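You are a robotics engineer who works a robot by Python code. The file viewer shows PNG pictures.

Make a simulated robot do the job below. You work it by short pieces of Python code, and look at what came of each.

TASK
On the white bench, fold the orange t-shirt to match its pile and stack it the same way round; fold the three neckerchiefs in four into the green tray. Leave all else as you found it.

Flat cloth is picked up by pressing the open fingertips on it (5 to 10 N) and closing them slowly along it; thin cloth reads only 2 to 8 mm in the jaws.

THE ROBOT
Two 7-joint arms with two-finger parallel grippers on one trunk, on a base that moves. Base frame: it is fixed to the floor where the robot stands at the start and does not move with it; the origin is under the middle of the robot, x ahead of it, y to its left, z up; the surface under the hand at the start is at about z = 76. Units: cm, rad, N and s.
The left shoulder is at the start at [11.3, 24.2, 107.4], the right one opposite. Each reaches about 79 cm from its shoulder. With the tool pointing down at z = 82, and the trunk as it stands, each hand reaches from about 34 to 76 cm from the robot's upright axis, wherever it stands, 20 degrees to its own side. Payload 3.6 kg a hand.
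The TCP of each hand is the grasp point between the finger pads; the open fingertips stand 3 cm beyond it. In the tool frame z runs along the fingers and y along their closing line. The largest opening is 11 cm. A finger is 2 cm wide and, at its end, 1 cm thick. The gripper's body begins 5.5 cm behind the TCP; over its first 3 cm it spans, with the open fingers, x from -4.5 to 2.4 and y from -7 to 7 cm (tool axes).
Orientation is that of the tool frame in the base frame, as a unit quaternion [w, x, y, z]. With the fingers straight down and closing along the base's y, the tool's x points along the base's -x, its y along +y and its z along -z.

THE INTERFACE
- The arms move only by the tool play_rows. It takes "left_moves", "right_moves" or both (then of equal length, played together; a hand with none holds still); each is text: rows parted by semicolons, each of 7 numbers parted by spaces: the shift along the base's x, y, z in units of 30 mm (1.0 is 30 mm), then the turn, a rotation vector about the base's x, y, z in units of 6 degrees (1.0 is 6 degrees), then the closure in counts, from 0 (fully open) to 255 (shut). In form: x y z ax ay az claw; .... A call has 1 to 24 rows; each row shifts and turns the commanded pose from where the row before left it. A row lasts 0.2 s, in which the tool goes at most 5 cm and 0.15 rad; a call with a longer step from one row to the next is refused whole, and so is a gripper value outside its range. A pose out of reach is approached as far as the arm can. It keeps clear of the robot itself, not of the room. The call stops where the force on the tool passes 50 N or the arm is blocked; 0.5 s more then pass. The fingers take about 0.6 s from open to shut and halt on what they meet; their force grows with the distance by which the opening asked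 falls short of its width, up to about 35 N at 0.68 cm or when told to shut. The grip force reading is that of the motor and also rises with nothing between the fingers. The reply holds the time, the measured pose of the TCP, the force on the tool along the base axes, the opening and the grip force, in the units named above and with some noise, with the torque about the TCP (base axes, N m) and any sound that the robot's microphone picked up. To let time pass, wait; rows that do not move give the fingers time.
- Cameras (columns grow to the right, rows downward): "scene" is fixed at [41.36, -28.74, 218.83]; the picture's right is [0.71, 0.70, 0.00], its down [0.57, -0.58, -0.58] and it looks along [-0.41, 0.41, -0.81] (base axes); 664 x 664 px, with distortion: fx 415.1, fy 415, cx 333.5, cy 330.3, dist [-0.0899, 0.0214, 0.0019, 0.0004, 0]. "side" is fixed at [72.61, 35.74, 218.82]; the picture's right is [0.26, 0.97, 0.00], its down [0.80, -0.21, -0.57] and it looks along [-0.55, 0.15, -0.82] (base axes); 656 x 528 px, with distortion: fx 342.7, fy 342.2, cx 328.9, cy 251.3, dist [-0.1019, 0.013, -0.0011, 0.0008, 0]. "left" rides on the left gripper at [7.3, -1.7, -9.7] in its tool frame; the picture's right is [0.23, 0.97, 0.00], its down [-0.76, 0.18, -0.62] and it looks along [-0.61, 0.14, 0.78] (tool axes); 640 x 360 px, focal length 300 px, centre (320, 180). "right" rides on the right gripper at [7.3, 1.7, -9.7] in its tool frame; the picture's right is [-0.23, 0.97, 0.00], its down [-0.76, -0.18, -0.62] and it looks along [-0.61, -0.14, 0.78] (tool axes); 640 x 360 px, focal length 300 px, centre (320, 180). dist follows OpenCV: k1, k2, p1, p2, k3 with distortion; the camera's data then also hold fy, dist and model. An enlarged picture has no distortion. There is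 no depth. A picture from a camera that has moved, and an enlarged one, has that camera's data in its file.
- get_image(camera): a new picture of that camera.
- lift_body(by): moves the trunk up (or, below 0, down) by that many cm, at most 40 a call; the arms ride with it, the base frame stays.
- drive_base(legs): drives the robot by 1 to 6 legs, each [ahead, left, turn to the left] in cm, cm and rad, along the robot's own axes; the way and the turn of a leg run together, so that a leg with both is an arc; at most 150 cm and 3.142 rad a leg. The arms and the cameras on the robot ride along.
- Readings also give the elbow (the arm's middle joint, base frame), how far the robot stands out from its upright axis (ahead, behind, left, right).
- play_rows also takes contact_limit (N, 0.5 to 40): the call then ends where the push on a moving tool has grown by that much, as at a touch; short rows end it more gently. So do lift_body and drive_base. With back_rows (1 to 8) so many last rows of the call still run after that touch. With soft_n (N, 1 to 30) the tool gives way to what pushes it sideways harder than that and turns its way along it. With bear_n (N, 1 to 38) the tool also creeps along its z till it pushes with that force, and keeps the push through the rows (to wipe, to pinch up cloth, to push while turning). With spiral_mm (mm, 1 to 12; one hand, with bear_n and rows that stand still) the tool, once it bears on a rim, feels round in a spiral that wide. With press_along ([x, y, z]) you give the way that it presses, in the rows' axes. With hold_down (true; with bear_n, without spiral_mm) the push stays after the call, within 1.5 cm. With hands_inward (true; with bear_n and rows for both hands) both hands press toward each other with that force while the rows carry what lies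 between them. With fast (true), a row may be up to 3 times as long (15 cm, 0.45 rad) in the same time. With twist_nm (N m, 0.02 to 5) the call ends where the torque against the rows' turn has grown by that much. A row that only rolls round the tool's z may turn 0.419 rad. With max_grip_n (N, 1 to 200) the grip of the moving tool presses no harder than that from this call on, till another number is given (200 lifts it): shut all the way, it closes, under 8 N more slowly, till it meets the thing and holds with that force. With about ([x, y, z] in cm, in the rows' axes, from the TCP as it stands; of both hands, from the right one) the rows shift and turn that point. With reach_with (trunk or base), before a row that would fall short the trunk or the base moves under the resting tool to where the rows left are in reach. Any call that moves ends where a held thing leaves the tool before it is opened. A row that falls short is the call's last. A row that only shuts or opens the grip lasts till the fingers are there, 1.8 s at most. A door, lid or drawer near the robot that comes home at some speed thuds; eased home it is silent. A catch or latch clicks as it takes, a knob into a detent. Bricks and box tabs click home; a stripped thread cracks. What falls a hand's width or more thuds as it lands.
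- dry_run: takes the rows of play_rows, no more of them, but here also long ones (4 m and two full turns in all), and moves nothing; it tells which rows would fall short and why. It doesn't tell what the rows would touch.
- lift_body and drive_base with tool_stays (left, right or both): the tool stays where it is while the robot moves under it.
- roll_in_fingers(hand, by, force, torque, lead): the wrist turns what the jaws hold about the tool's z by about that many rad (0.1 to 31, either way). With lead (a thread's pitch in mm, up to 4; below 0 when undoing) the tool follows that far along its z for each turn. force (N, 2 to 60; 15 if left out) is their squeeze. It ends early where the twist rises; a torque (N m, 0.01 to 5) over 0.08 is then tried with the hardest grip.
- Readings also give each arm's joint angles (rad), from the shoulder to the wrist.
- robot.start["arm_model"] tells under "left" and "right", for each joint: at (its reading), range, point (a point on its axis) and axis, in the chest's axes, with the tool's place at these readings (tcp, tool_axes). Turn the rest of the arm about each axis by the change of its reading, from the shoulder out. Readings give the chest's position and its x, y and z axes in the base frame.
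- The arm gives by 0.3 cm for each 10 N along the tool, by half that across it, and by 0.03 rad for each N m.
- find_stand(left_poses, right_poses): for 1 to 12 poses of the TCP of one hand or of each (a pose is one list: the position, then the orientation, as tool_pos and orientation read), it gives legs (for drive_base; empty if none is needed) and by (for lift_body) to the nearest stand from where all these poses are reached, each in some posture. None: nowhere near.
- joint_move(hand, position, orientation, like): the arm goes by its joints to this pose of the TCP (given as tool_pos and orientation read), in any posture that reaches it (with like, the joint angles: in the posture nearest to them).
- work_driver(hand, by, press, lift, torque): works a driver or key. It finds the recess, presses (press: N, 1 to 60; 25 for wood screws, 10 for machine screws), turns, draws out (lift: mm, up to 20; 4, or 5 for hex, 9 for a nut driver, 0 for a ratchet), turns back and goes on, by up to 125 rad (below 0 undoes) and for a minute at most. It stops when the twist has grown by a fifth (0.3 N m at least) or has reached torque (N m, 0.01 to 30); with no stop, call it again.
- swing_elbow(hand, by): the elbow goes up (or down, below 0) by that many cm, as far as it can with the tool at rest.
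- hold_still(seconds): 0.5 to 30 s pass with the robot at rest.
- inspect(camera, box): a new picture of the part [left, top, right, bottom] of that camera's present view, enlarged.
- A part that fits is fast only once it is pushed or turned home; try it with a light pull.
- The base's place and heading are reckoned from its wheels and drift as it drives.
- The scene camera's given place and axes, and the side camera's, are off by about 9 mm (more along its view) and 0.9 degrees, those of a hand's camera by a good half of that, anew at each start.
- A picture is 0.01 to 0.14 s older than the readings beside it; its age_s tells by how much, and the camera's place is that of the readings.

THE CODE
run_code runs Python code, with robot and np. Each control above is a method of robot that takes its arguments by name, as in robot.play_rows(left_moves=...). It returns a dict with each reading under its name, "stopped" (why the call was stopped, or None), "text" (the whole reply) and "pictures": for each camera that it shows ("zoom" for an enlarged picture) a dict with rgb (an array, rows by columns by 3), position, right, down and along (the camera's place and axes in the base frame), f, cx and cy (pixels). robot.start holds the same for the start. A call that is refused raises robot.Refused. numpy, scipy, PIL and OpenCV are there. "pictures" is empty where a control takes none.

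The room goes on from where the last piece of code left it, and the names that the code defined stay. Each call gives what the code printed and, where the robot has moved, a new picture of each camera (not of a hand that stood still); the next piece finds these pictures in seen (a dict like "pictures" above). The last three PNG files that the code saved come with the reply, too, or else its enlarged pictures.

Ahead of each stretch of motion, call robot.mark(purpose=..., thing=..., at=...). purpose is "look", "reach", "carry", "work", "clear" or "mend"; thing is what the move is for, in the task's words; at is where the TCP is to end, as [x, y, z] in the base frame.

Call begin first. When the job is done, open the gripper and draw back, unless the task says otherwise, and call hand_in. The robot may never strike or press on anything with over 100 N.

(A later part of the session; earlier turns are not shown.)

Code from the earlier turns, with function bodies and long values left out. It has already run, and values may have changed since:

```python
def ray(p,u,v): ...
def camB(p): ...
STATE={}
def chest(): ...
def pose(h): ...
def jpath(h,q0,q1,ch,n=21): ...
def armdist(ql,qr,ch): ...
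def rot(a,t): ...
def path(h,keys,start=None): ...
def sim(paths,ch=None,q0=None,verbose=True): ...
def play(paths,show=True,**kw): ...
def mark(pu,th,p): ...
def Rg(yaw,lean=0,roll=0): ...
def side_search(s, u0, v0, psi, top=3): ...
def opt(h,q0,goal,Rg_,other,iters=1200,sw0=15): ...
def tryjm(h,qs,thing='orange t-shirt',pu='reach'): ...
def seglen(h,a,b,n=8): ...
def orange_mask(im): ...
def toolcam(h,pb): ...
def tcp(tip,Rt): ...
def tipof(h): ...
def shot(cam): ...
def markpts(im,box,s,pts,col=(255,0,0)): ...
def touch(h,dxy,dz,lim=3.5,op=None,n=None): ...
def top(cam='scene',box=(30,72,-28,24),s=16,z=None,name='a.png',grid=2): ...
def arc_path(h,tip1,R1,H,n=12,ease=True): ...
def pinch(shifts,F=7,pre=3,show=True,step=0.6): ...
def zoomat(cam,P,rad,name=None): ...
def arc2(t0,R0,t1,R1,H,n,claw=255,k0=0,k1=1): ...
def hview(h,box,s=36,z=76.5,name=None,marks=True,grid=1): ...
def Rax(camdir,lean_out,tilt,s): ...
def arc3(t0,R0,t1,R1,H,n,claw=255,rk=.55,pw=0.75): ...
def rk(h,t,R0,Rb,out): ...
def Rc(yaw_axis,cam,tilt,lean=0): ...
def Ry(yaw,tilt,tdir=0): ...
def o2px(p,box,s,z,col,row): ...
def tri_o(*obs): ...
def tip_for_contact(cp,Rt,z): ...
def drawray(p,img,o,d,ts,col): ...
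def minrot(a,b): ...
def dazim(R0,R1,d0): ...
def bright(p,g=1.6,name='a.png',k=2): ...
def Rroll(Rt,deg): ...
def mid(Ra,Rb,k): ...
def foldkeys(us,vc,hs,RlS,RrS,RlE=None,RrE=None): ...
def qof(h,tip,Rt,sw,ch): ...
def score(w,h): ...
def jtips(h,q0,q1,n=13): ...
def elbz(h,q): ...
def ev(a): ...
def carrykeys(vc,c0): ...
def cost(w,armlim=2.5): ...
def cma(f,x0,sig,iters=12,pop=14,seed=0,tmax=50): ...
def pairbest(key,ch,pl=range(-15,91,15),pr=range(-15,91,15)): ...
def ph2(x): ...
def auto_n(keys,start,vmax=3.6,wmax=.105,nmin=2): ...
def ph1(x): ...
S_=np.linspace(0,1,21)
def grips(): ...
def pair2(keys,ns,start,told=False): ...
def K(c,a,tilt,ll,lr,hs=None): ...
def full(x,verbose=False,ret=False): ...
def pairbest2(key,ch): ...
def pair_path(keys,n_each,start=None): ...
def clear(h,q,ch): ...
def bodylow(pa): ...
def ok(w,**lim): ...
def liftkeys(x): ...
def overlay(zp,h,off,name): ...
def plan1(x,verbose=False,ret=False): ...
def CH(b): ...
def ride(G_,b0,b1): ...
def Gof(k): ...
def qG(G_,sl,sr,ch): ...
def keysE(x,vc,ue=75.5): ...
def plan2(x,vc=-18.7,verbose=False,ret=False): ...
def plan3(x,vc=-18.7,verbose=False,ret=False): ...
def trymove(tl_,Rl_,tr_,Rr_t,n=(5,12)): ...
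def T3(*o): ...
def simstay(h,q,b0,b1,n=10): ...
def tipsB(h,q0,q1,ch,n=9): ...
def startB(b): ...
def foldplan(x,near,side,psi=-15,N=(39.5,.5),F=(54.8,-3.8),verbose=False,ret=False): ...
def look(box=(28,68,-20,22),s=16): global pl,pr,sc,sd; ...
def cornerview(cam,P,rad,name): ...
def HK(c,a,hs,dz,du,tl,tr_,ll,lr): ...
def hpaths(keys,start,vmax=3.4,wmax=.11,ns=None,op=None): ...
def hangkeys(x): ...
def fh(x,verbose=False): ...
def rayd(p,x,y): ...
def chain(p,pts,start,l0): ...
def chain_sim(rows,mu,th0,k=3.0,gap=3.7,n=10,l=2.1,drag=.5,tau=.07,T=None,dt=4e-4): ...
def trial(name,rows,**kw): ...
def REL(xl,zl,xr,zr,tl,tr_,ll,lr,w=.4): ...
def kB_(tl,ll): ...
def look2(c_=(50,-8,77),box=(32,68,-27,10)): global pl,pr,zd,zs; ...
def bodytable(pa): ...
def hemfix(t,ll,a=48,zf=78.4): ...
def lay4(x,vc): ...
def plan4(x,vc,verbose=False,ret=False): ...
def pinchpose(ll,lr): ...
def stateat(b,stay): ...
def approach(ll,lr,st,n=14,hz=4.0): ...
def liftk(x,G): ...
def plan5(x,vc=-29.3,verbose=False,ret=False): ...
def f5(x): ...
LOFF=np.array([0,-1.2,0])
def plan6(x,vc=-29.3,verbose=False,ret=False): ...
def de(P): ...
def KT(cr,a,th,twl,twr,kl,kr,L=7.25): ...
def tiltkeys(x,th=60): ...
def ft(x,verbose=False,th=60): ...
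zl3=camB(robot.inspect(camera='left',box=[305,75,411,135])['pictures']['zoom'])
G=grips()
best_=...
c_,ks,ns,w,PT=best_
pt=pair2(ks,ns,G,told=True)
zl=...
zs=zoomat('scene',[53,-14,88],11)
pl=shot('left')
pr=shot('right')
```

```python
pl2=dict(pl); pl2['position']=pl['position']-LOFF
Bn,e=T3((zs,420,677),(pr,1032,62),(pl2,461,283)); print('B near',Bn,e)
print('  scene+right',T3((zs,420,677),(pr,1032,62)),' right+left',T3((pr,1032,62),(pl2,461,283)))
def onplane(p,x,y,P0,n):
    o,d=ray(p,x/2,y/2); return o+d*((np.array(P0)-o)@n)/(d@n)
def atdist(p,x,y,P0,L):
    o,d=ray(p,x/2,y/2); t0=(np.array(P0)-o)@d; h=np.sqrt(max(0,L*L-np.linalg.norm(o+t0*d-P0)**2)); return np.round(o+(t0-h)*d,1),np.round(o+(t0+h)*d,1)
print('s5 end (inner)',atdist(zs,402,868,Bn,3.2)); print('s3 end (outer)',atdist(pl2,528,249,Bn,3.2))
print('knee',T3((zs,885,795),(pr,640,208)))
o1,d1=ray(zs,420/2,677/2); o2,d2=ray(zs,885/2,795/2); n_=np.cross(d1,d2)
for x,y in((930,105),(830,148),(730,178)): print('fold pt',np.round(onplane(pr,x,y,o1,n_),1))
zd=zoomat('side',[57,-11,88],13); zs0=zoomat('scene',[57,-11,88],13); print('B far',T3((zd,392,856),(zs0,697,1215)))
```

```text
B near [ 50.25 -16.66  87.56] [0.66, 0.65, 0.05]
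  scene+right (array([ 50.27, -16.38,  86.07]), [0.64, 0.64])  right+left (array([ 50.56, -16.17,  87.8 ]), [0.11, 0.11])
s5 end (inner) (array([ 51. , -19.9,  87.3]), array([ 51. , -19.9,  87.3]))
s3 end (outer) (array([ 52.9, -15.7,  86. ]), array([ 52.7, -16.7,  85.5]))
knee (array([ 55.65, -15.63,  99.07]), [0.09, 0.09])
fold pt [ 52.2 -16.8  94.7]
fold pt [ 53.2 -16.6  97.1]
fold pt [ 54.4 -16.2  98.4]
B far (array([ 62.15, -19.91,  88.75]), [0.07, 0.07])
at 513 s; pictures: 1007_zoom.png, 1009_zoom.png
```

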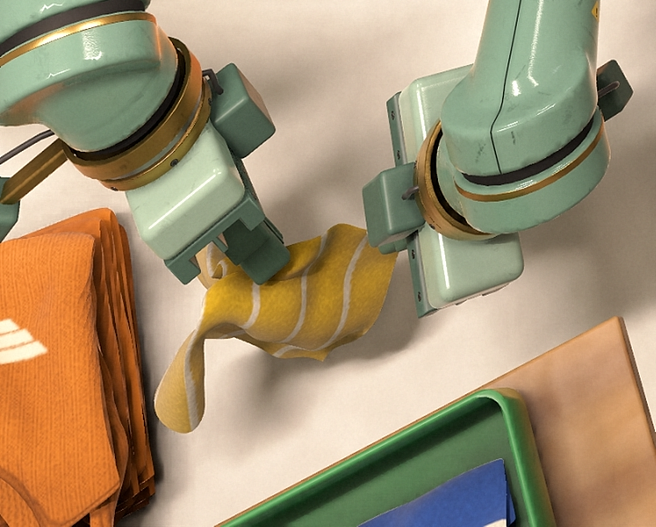

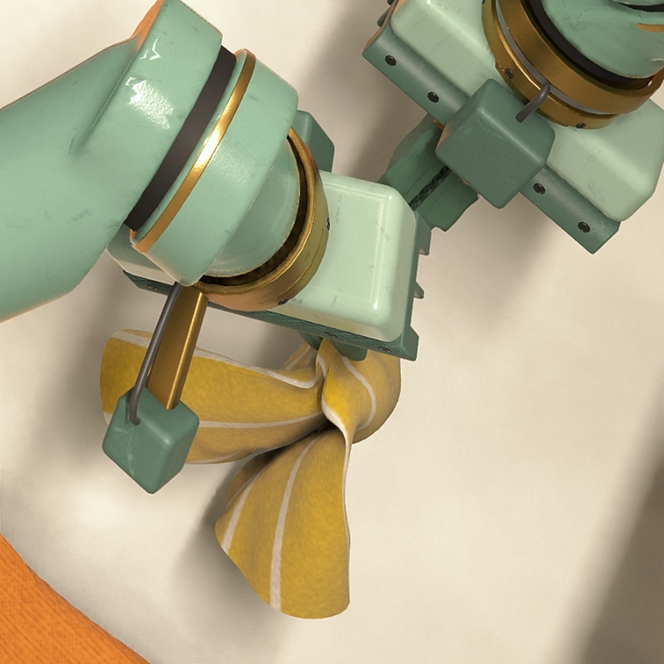

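```python
Bn=np.array([50.5,-16.3,87.7]); fB=np.array([-.36,-.06,-.93]); fB/=np.linalg.norm(fB); nB=np.array([.62,-.72,-.2]); nB-=fB*(nB@fB); nB/=np.linalg.norm(nB)
tR0=tipof('right'); RR0=pose('right')[1]; tL0=tipof('left'); RL0=pose('left')[1]; Qn={h:np.array(STATE[h+'_joint angles']) for h in('left','right')}; ch1=chest()
def clampR(f,n,lam,dy=0):
    l=np.radians(lam); z=n*np.cos(l)-f*np.sin(l); x=f*np.cos(l)+n*np.sin(l); Rt=np.c_[x,np.cross(z,x),z]
    return rot(f,np.radians(dy))@Rt
def present(x):
    u,v,z,yaw,lam,dy=x; Z=rot([0,0,1],np.radians(yaw)); tR=np.array([u,v,z]); B_=tR+Z@(Bn-tR0); f=Z@fB; n=Z@nB; Rc_=clampR(f,n,lam,dy); tip=B_-f*1.3+n*1.8+LOFF
    return tR,Z@RR0,tip,Rc_,B_
def fp(x,verbose=False,ret=False):
    tR,RR,tip,Rc_,B_=present(x); t1=tL0-RL0[:,2]*3.5; pre=tip-Rc_[:,2]*6.5
    paL=path('left',[(2,None,None,2.6),(2,tcp(t1,RL0),RL0,2.6),(8,tcp(pre,Rc_),Rc_,4.),(3,tcp(tip,Rc_),Rc_,4.)]); paR=path('right',[(4,None,None,None),(8,tcp(tR,RR),RR,None),(3,None,None,None)])
    Q,w=sim({'left':paL,'right':paR},ch=ch1,q0=Qn,verbose=verbose)
    if ret: return paL,paR,w
    return cost(w,armlim=2.2)+.003*x[4]**2+.004*x[5]**2+.004*((x[0]-57)**2+(x[1]+12)**2+(x[2]-98)**2)+.0003*x[3]**2+max(0,96.5-x[2])**2
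x0=[61.5,-6,97.5,-28,0,0]; print(fp(x0,True))
best,m,s=cma(fp,x0,[1.5,3,1.5,10,6,6],iters=25,pop=14,tmax=60); print(round(best[0],2),best[1]); fp(best[1],True); print(present(best[1]))
```

```text
sim 15 rows {'l.post': (-0.16, 12), 'l.shelf': (4.14, 4), 'l.torso': (-1.59, 15), 'l.camarm': (2.73, 4), 'r.torso': (1.05, 15), 'r.camarm': (2.31, 12), 'r.jl': (0.02, 15), 'arms': (4.56, 3)}
    left [ 0.31 -0.2   0.34  1.51  1.67 -1.81 -0.6 ] sw -18
    right [ 1.17 -0.38 -1.04  0.92  0.88 -1.91  0.04] sw 35
32.7884
2.16 [ 64.89 -12.33  96.61 -25.39  -2.53  12.16]
sim 15 rows {'l.post': (4.91, 5), 'l.shelf': (3.99, 5), 'l.torso': (1.37, 15), 'l.camarm': (2.73, 4), 'r.shelf': (2.17, 15), 'r.torso': (3.29, 15), 'r.camarm': (3.14, 12), 'arms': (4.57, 2)}
    left [ 0.58 -0.17  0.28  1.03  1.67 -1.75 -0.76] sw -20
    right [ 1.18 -0.24 -1.01  0.94  0.89 -1.79 -0.15] sw 39
(array([ 64.89, -12.33,  96.61]), array([[-0.14, -0.86,  0.48],
       [-0.99,  0.09, -0.13],
       [ 0.07, -0.5 , -0.87]]), array([ 58.11, -16.5 ,  89.12]), array([[-0.35,  0.93,  0.05],
       [ 0.14,  0.11, -0.98],
       [-0.92, -0.34, -0.17]]), array([ 57.19, -13.47,  88.27]))
at 513 s; pictures: none, as the robot has not moved
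```

```python
def fs(x,cam,verbose=False,ret=False):
    u,v,z,yaw,lam,dy,sl=x; tR,RR,tip,Rc_,B_=present(x[:6])
    if cam<0: Rc_=Rroll(Rc_,180)
    ql=qof('left',tip-Rc_[:,2]*6,Rc_,sl,ch1)
    if ql is None: return 1e4
    paR=path('right',[(6,tcp(tR,RR),RR,None)]); Q,w1=sim({'right':paR},ch=ch1,q0={'left':ql,'right':Qn['right']},verbose=verbose); w1=dict(w1); w1.pop('arms')
    Q2,w=sim({'left':path('left',[(3,tcp(tip,Rc_),Rc_,None)],(tcp(tip-Rc_[:,2]*6,Rc_),Rc_,0))},ch=ch1,q0={'left':ql,'right':Q['right']},verbose=verbose)
    if ret: return tR,RR,tip,Rc_,ql,Q['right']
    return cost(w1)+cost(w,armlim=2.5)+.002*lam**2+.003*dy**2+.003*((u-57)**2+(v+12)**2)+.001*(z-100)**2+.0002*yaw**2+max(0,96.5-z)**2
OUT={}
for cam in(1,-1):
    best,m,s=cma(lambda x:fs(x,cam),[59,-8,102,-10,-5,10,25],[2,4,4,14,10,10,12],iters=30,pop=16,tmax=45); OUT[cam]=best; print('cam',cam,round(best[0],2),best[1]); fs(best[1],cam,True)
```

```text
cam 1 0.01 [ 57.94 -12.17  98.48   4.54  -0.17   0.34   8.41]
sim 6 rows {'r.camarm': (3.54, 1)}
    right [ 1.05  0.03 -1.01  1.53  1.14 -1.9  -0.46] sw 40
sim 3 rows {'l.torso': (3.91, 3)}
    left [ 0.18  0.16 -0.62  1.74  0.13 -0.41  0.58] sw 7
cam -1 0.01 [ 57.71 -11.6   98.42   5.38   0.2   -0.26  22.98]
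sim 6 rows {'r.camarm': (3.54, 1)}
    right [ 1.05  0.03 -1.01  1.53  1.14 -1.89 -0.47] sw 40
sim 3 rows {'arms': (3.97, 3)}
    left [ 0.3   0.31 -0.84  1.76 -0.31 -0.47 -1.9 ] sw 22
at 513 s; pictures: none, as the robot has not moved
```

```python
tR,RR,tip,Rcl,B_=present([tR0[0],tR0[1],tR0[2]+1.5,0,-4,3]); pre=tip-Rcl[:,2]*7.5; print(tip,pre,Rcl.round(2))
t1=tL0-RL0[:,2]*3+[0,1,0]; Rm=mid(RL0,Rcl,.55)
paL=path('left',[(2,None,None,2.4),(2,tcp(t1,RL0),RL0,2.6),(5,tcp([51.5,-6,93],Rm),Rm,3.4),(5,tcp(pre,Rcl),Rcl,4.)]); paR=path('right',[(4,None,None,None),(10,tcp(tR,RR),RR,None)])
Q,w=sim({'left':paL,'right':paR}); sim({'left':path('left',[(3,tcp(tip,Rcl),Rcl,None)],paL[-1])},q0=Q)
```

```text
[ 52.12 -18.76  90.05] [ 47.79 -12.93  91.91] [[-0.4   0.71  0.58]
 [-0.01  0.63 -0.78]
 [-0.92 -0.32 -0.25]]
sim 14 rows {'l.post': (4.59, 4), 'l.shelf': (4.14, 4), 'l.torso': (-12.9, 14), 'l.camarm': (2.72, 6), 'l.jl': (-0.13, 14), 'r.camarm': (3.36, 14), 'arms': (4.57, 2)}
    left [-0.15 -0.54  0.17  2.03  1.18 -1.35 -0.66] sw -46
    right [ 1.02  0.02 -1.03  1.55  1.11 -1.94 -0.34] sw 39
sim 3 rows {'l.torso': (-12.9, 1), 'l.jl': (-0.19, 3)}
    left [ 0.02 -0.59  0.18  1.76  1.05 -1.18 -0.77] sw -52
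at 513 s; pictures: none, as the robot has not moved
```

```python
paL=path('left',[(2,None,None,2.4),(3,tcp(tL0-RL0[:,2]*3.2+[-1.5,1.2,0],RL0),RL0,4.)]); paR=path('right',[(3,None,None,None),(2,tcp(tR,RR),RR,None)])
Q,w=sim({'left':paL,'right':paR})
for sl in (12,20,28):
    ql=qof('left',pre,Rcl,sl,ch1); print(sl,ql,jpath('left',Q['left'],ql,ch1),min(armdist(Q['left']+(ql-Q['left'])*s,Q['right'],ch1) for s in S_).round(1))
    sim({'left':path('left',[(3,tcp(tip,Rcl),Rcl,None)],(tcp(pre,Rcl),Rcl,0))},q0={'left':ql,'right':Q['right']})
print(jtips('left',Q['left'],qof('left',pre,Rcl,20,ch1)).round(1))
```

```text
sim 5 rows {'l.post': (4.27, 5), 'l.shelf': (4.33, 2), 'l.camarm': (2.49, 5), 'r.camarm': (3.36, 5), 'arms': (4.57, 2)}
    left [ 0.67  0.18 -0.17  1.55  1.75 -2.37 -0.16] sw 15
    right [ 1.02  0.02 -1.03  1.55  1.11 -1.94 -0.34] sw 39
12 [-0.05  0.28 -0.43  2.03  0.8  -0.59  0.02] (np.float64(4.4), np.float64(90.0), {'post': 4.3, 'rackshelf': 13.1, 'wall': 45.5, 'shelf': 5.6, 'table': 10.2, 'torso': 5.8, 'camarm': 2.4, 'pile': 18.7, 'back': 26.2}) 6.0
sim 3 rows {'l.torso': (3.77, 3)}
    left [ 0.13  0.14 -0.5   1.76  0.76 -0.54 -0.03] sw 5
20 [ 0.01  0.38 -0.53  2.03  0.64 -0.51  0.23] (np.float64(5.1), np.float64(89.6), {'post': 4.3, 'rackshelf': 13.1, 'wall': 45.5, 'shelf': 5.6, 'table': 10.2, 'torso': 7.2, 'camarm': 2.2, 'pile': 18.7, 'back': 26.2}) 6.3
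sim 3 rows {}
    left [ 0.19  0.23 -0.61  1.76  0.62 -0.46  0.18] sw 14
28 [ 0.08  0.48 -0.64  2.03  0.44 -0.45  0.49] (np.float64(5.7), np.float64(89.4), {'post': 4.3, 'rackshelf': 13.1, 'wall': 45.5, 'shelf': 5.6, 'table': 10.2, 'torso': 7.5, 'camarm': 2.1, 'pile': 18.7, 'back': 26.2}) 6.3
sim 3 rows {}
    left [ 0.26  0.31 -0.72  1.76  0.43 -0.41  0.45] sw 22
[[ 56.1  -4.8  93.6]
 [ 55.6  -5.7  92.2]
 [ 55.3  -6.5  91. ]
 [ 55.   -7.3  89.9]
 [ 54.7  -8.   89. ]
 [ 54.4  -8.7  88.3]
 [ 54.   -9.4  87.8]
 [ 53.5 -10.   87.7]
 [ 52.9 -10.6  87.9]
 [ 52.  -11.2  88.4]
 [ 50.8 -11.8  89.3]
 [ 49.4 -12.4  90.5]
 [ 47.7 -12.9  92.1]]
at 513 s; pictures: none, as the robot has not moved
```

```python
for P,kk in(([50.5,-6,92.5],.3),([49.5,-7,93],.35),([50,-5,93],.25)):
    Rm=mid(RL0,Rcl,kk); Ra=mid(RL0,Rcl,.08)
    paL=path('left',[(2,None,None,2.4),(2,tcp(tL0-RL0[:,2]*2.8+[-1.2,.8,0],Ra),Ra,3.),(3,tcp(P,Rm),Rm,4.)]); paR=path('right',[(4,None,None,None),(3,tcp(tR,RR),RR,None)])
    Q,w=sim({'left':paL,'right':paR}); ql=qof('left',pre,Rcl,20,ch1); print(jpath('left',Q['left'],ql,ch1),min(armdist(Q['left']+(ql-Q['left'])*s,Q['right'],ch1) for s in S_).round(1)); print(jtips('left',Q['left'],ql,7).round(1).tolist())
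```

```text
sim 7 rows {'l.shelf': (4.33, 2), 'l.torso': (3.91, 7), 'l.camarm': (2.43, 6), 'r.camarm': (3.36, 7), 'arms': (4.57, 2)}
    left [ 0.31  0.08 -0.    1.9   1.59 -2.12 -0.16] sw 6
    right [ 1.02  0.02 -1.03  1.55  1.11 -1.94 -0.34] sw 39
(np.float64(2.9), np.float64(91.7), {'post': 7.2, 'rackshelf': 13.9, 'wall': 45.5, 'shelf': 13.6, 'table': 10.3, 'torso': 3.9, 'camarm': 2.5, 'pile': 19.5, 'back': 33.6}) 6.6
[[50.5, -6.0, 92.5], [50.9, -7.4, 91.5], [51.3, -8.6, 90.7], [51.5, -9.6, 90.2], [51.1, -10.7, 90.3], [49.9, -11.8, 90.9], [47.7, -12.9, 92.1]]
sim 7 rows {'l.shelf': (4.33, 2), 'l.torso': (2.99, 7), 'l.camarm': (2.41, 6), 'r.camarm': (3.36, 7), 'arms': (4.57, 2)}
    left [ 0.27  0.04  0.    1.96  1.54 -2.08 -0.14] sw 3
    right [ 1.02  0.02 -1.03  1.55  1.11 -1.94 -0.34] sw 39
(np.float64(2.6), np.float64(92.2), {'post': 7.8, 'rackshelf': 14.3, 'wall': 45.5, 'shelf': 14.7, 'table': 10.3, 'torso': 3.0, 'camarm': 2.5, 'pile': 19.5, 'back': 35.0}) 6.1
[[49.5, -7.0, 93.0], [50.1, -8.2, 92.2], [50.6, -9.3, 91.4], [50.9, -10.2, 90.9], [50.7, -11.1, 90.9], [49.7, -12.0, 91.2], [47.7, -12.9, 92.1]]
sim 7 rows {'l.shelf': (4.33, 2), 'l.torso': (4.97, 7), 'l.camarm': (2.19, 7), 'r.camarm': (3.36, 7), 'arms': (4.57, 2)}
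    left [ 0.33  0.13 -0.03  1.92  1.66 -2.19 -0.11] sw 9
    right [ 1.02  0.02 -1.03  1.55  1.11 -1.94 -0.34] sw 39
(np.float64(2.9), np.float64(91.7), {'post': 6.3, 'rackshelf': 12.7, 'wall': 45.5, 'shelf': 13.3, 'table': 10.3, 'torso': 5.0, 'camarm': 2.2, 'pile': 19.5, 'back': 33.8}) 6.7
[[50.0, -5.0, 93.0], [50.2, -6.7, 91.9], [50.7, -8.2, 90.9], [50.9, -9.4, 90.2], [50.7, -10.6, 90.2], [49.7, -11.7, 90.8], [47.7, -12.9, 92.1]]
at 513 s; pictures: none, as the robot has not moved
```

```python
bestc=None
for a,t_,ll in((0,35,-40),(-8,40,-38),(5,45,-40),(-5,30,-35),(10,50,-38)):
    Rm=Rc(a,1,t_,ll); Ra=mid(RL0,Rm,.3)
    paL=path('left',[(2,None,None,2.4),(2,tcp(tL0-RL0[:,2]*2.8+[-1.0,.8,0],Ra),Ra,3.),(5,tcp([49.5,-7.5,93],Rm),Rm,4.)]); paR=path('right',[(5,None,None,None),(4,tcp(tR,RR),RR,None)])
    Q,w=sim({'left':paL,'right':paR},verbose=False); ql=qof('left',pre,Rcl,20,ch1); jp=jpath('left',Q['left'],ql,ch1); c_=cost(w)+max(0,3.2-jp[2]['camarm'])**2+max(0,1.5-jp[2]['torso'])**2+10*max(0,-w['l.turn'][0])
    print(a,t_,ll,round(c_,2),w['l.camarm'],w['l.torso'],w['l.turn'],jp[2]['camarm'],jtips('left',Q['left'],ql)[:,0].max().round(1))
    if bestc is None or c_<bestc[0]: bestc=(c_,paL,paR,w,jtips('left',Q['left'],ql)[:,0].max())
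c_,paL,paR,w,um=bestc
if ok(w) and um<51.5:
    mark('mend','yellow neckerchief',paL[-1][0]); r=play({'left':paL,'right':paR})
    zs=zoomat('scene',[55,-14,88],13); bright(zs,1.1,'s.png',2); pl=shot('left'); pr=shot('right'); bright(pl,1.6,'a.png',2); bright(pr,1.4,'b.png',2)
```

```text
0 35 -40 2.64 (3.1, 2) (0.44, 9) (0.05, 3) 5.1 50.2
-8 40 -38 2.23 (3.1, 2) (0.54, 9) (0.04, 3) 5.4 50.4
5 45 -40 3.16 (3.1, 2) (0.31, 9) (0.03, 4) 5.9 49.8
-5 30 -35 0.31 (3.1, 2) (1.93, 9) (0.07, 4) 4.4 50.1
10 50 -38 6.75 (3.1, 2) (-0.29, 9) (0.01, 3) 6.2 49.5
   left joints allow a turn about the tool's z of : [4.189, -0.524]
   right joints allow a turn about the tool's z of : [2.094, -2.793]
l tcp [48.39 -5.8  95.14] z [ 0.36 -0.61 -0.71] y [ 0.86 -0.08  0.5 ] open 4.09 grip 0.0 F [ 0.3  -0.05 -0.9 ] 
    q [ 0.17  0.02 -0.13  2.14  1.11 -1.89 -0.73] elb [18. 14. 94.] torso 1.9
r tcp [ 55.48 -12.26 100.05] z [ 0.49  0.09 -0.87] y [-0.82 -0.29 -0.49] open 0.2 grip 35.3 F [0.31 0.05 0.1 ] 
    q [ 1.02  0.02 -1.03  1.55  1.11 -1.94 -0.34] elb [ 30. -36. 107.] camarm 3.4
at 516 s; pictures: scene, right, left, side, s.png, a.png, b.png
```

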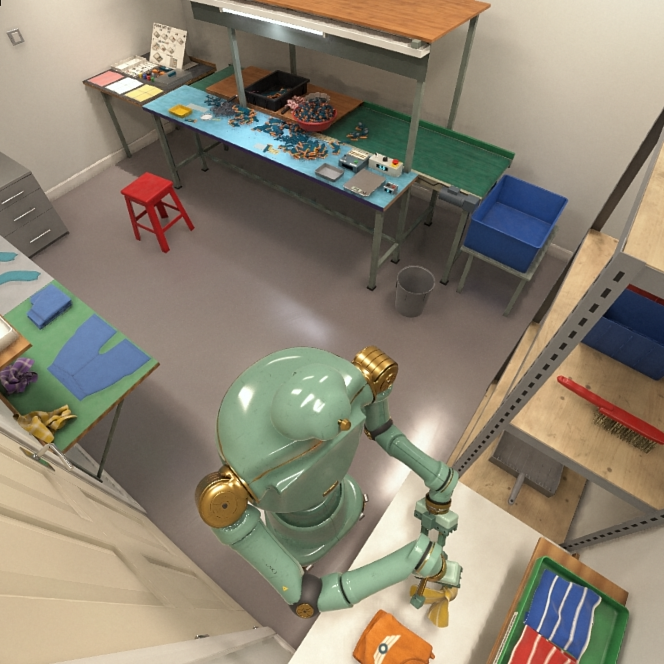

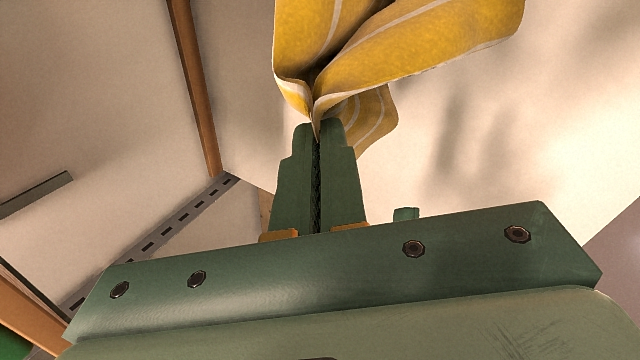

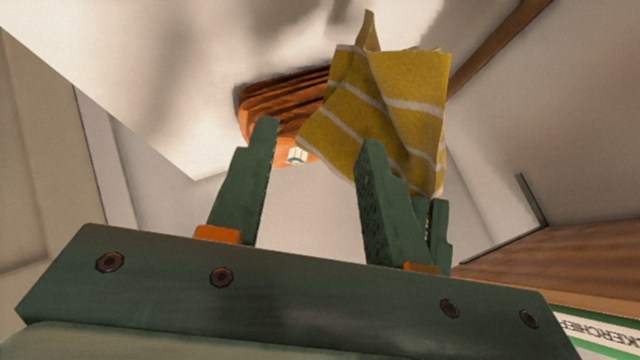

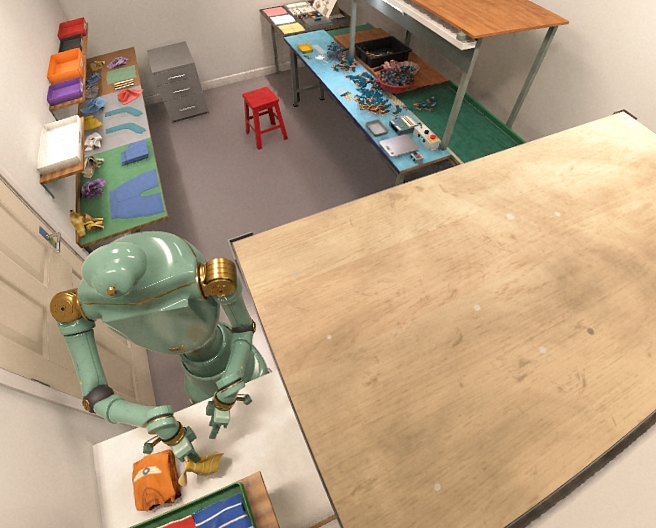

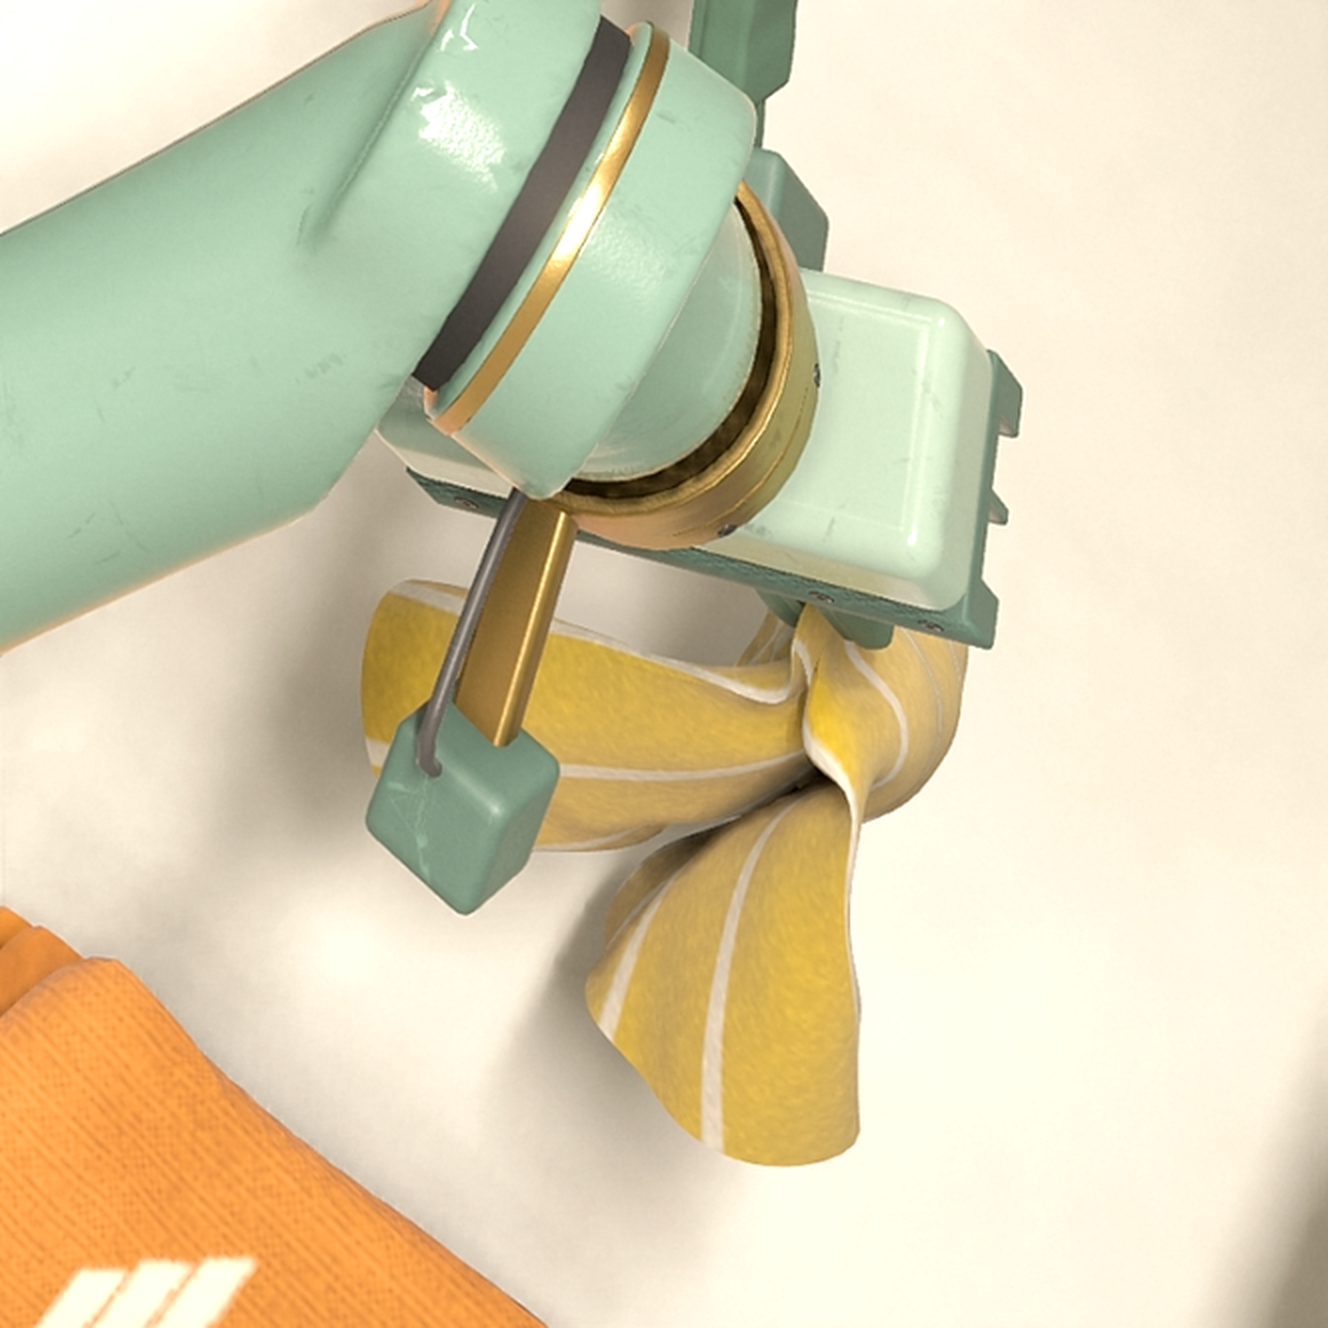

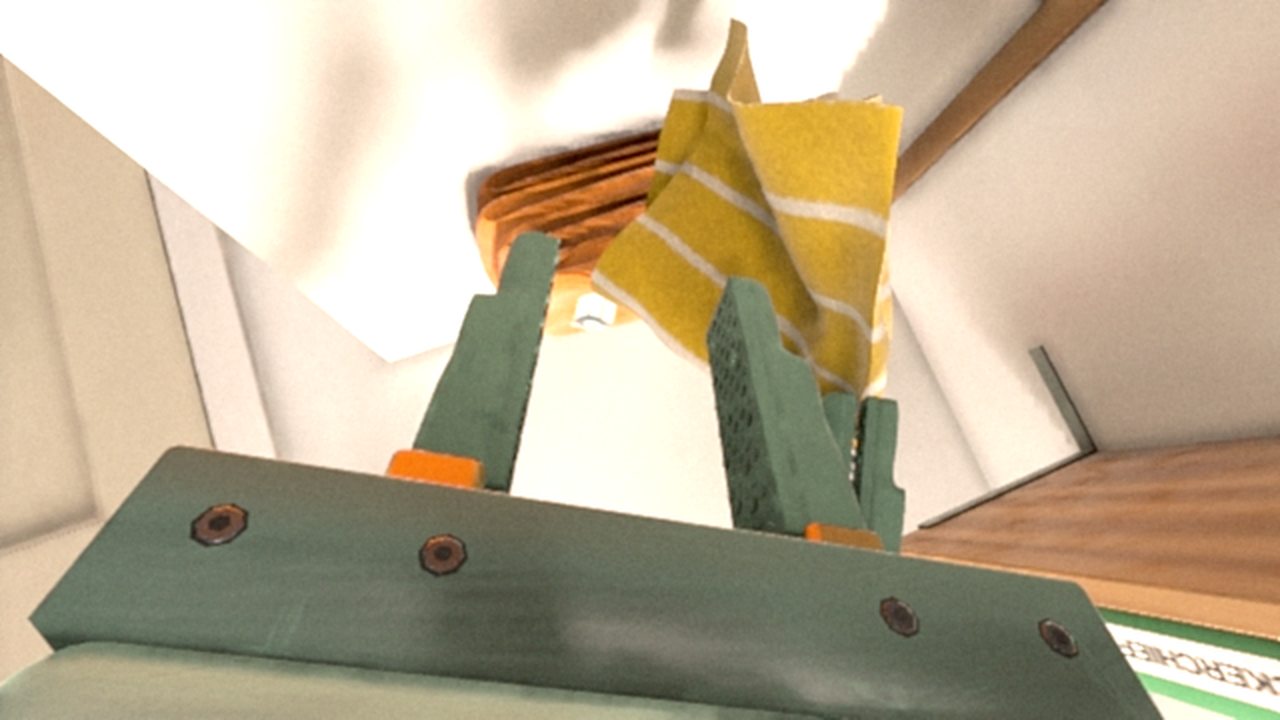

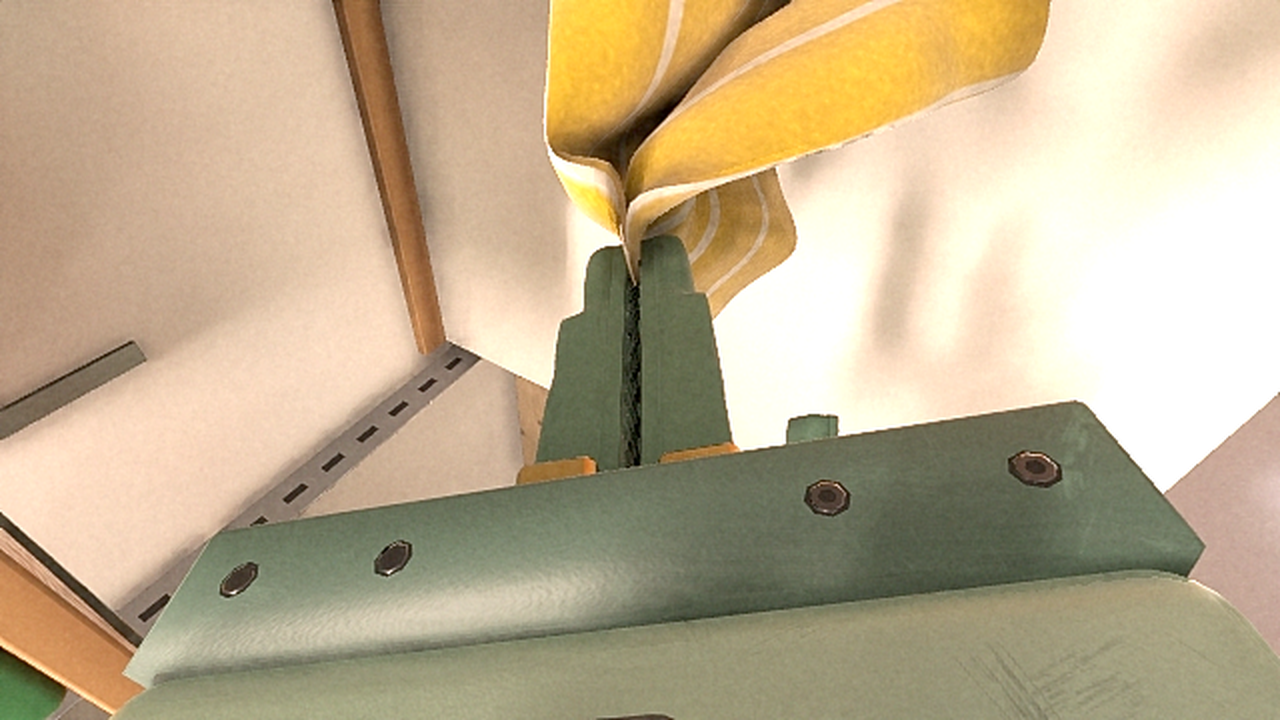

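```python
pl2=dict(pl); pl2['position']=pl['position']-LOFF; print(T3((pr,1030,64),(pl2,596,276)),T3((zs,395,590),(pl2,596,276)))
qn=np.array(STATE['left_joint angles']); ql=qof('left',pre,Rcl,20,chest()); jp=jpath('left',qn,ql,chest()); print(jp)
if jp[2]['torso']>1.5 and jp[2]['camarm']>3:
    r=tryjm('left',[ql],thing='yellow neckerchief',pu='mend')
    zs=zoomat('scene',[52,-16,89],10); bright(zs,1.1,'s.png',2); pl=shot('left'); pr=shot('right'); bright(pl,1.7,'a.png',2); bright(pr,1.4,'b.png',2)
```

```text
(array([ 50.41, -16.24,  89.24]), [0.31, 0.31]) (array([ 50.05, -16.87,  89.03]), [0.15, 0.15])
(np.float64(1.7), np.float64(92.8), {'post': 11.6, 'rackshelf': 16.3, 'wall': 45.5, 'shelf': 16.8, 'table': 10.3, 'torso': 1.9, 'camarm': 4.4, 'pile': 19.4, 'back': 38.1})
l tcp [ 45.97 -10.55  92.86] z [ 0.58 -0.77 -0.25] y [ 0.71  0.63 -0.31] open 4.09 grip 0.0 F [ 0.15  0.28 -1.2 ] 
    q [ 0.01  0.39 -0.54  2.04  0.61 -0.51  0.26] elb [15. 25. 95.] camarm 7.5
r tcp [ 55.47 -12.27 100.04] z [ 0.49  0.09 -0.87] y [-0.82 -0.29 -0.49] open 0.2 grip 34.9 F [0.02 0.1  0.2 ] 
    q [ 1.02  0.02 -1.03  1.55  1.11 -1.94 -0.34] elb [ 29. -36. 107.] camarm 3.4
accepted [ 0.01  0.38 -0.53  2.04  0.64 -0.51  0.23] 518.0
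at 518 s; pictures: scene, left, side, s.png, a.png, b.png
```

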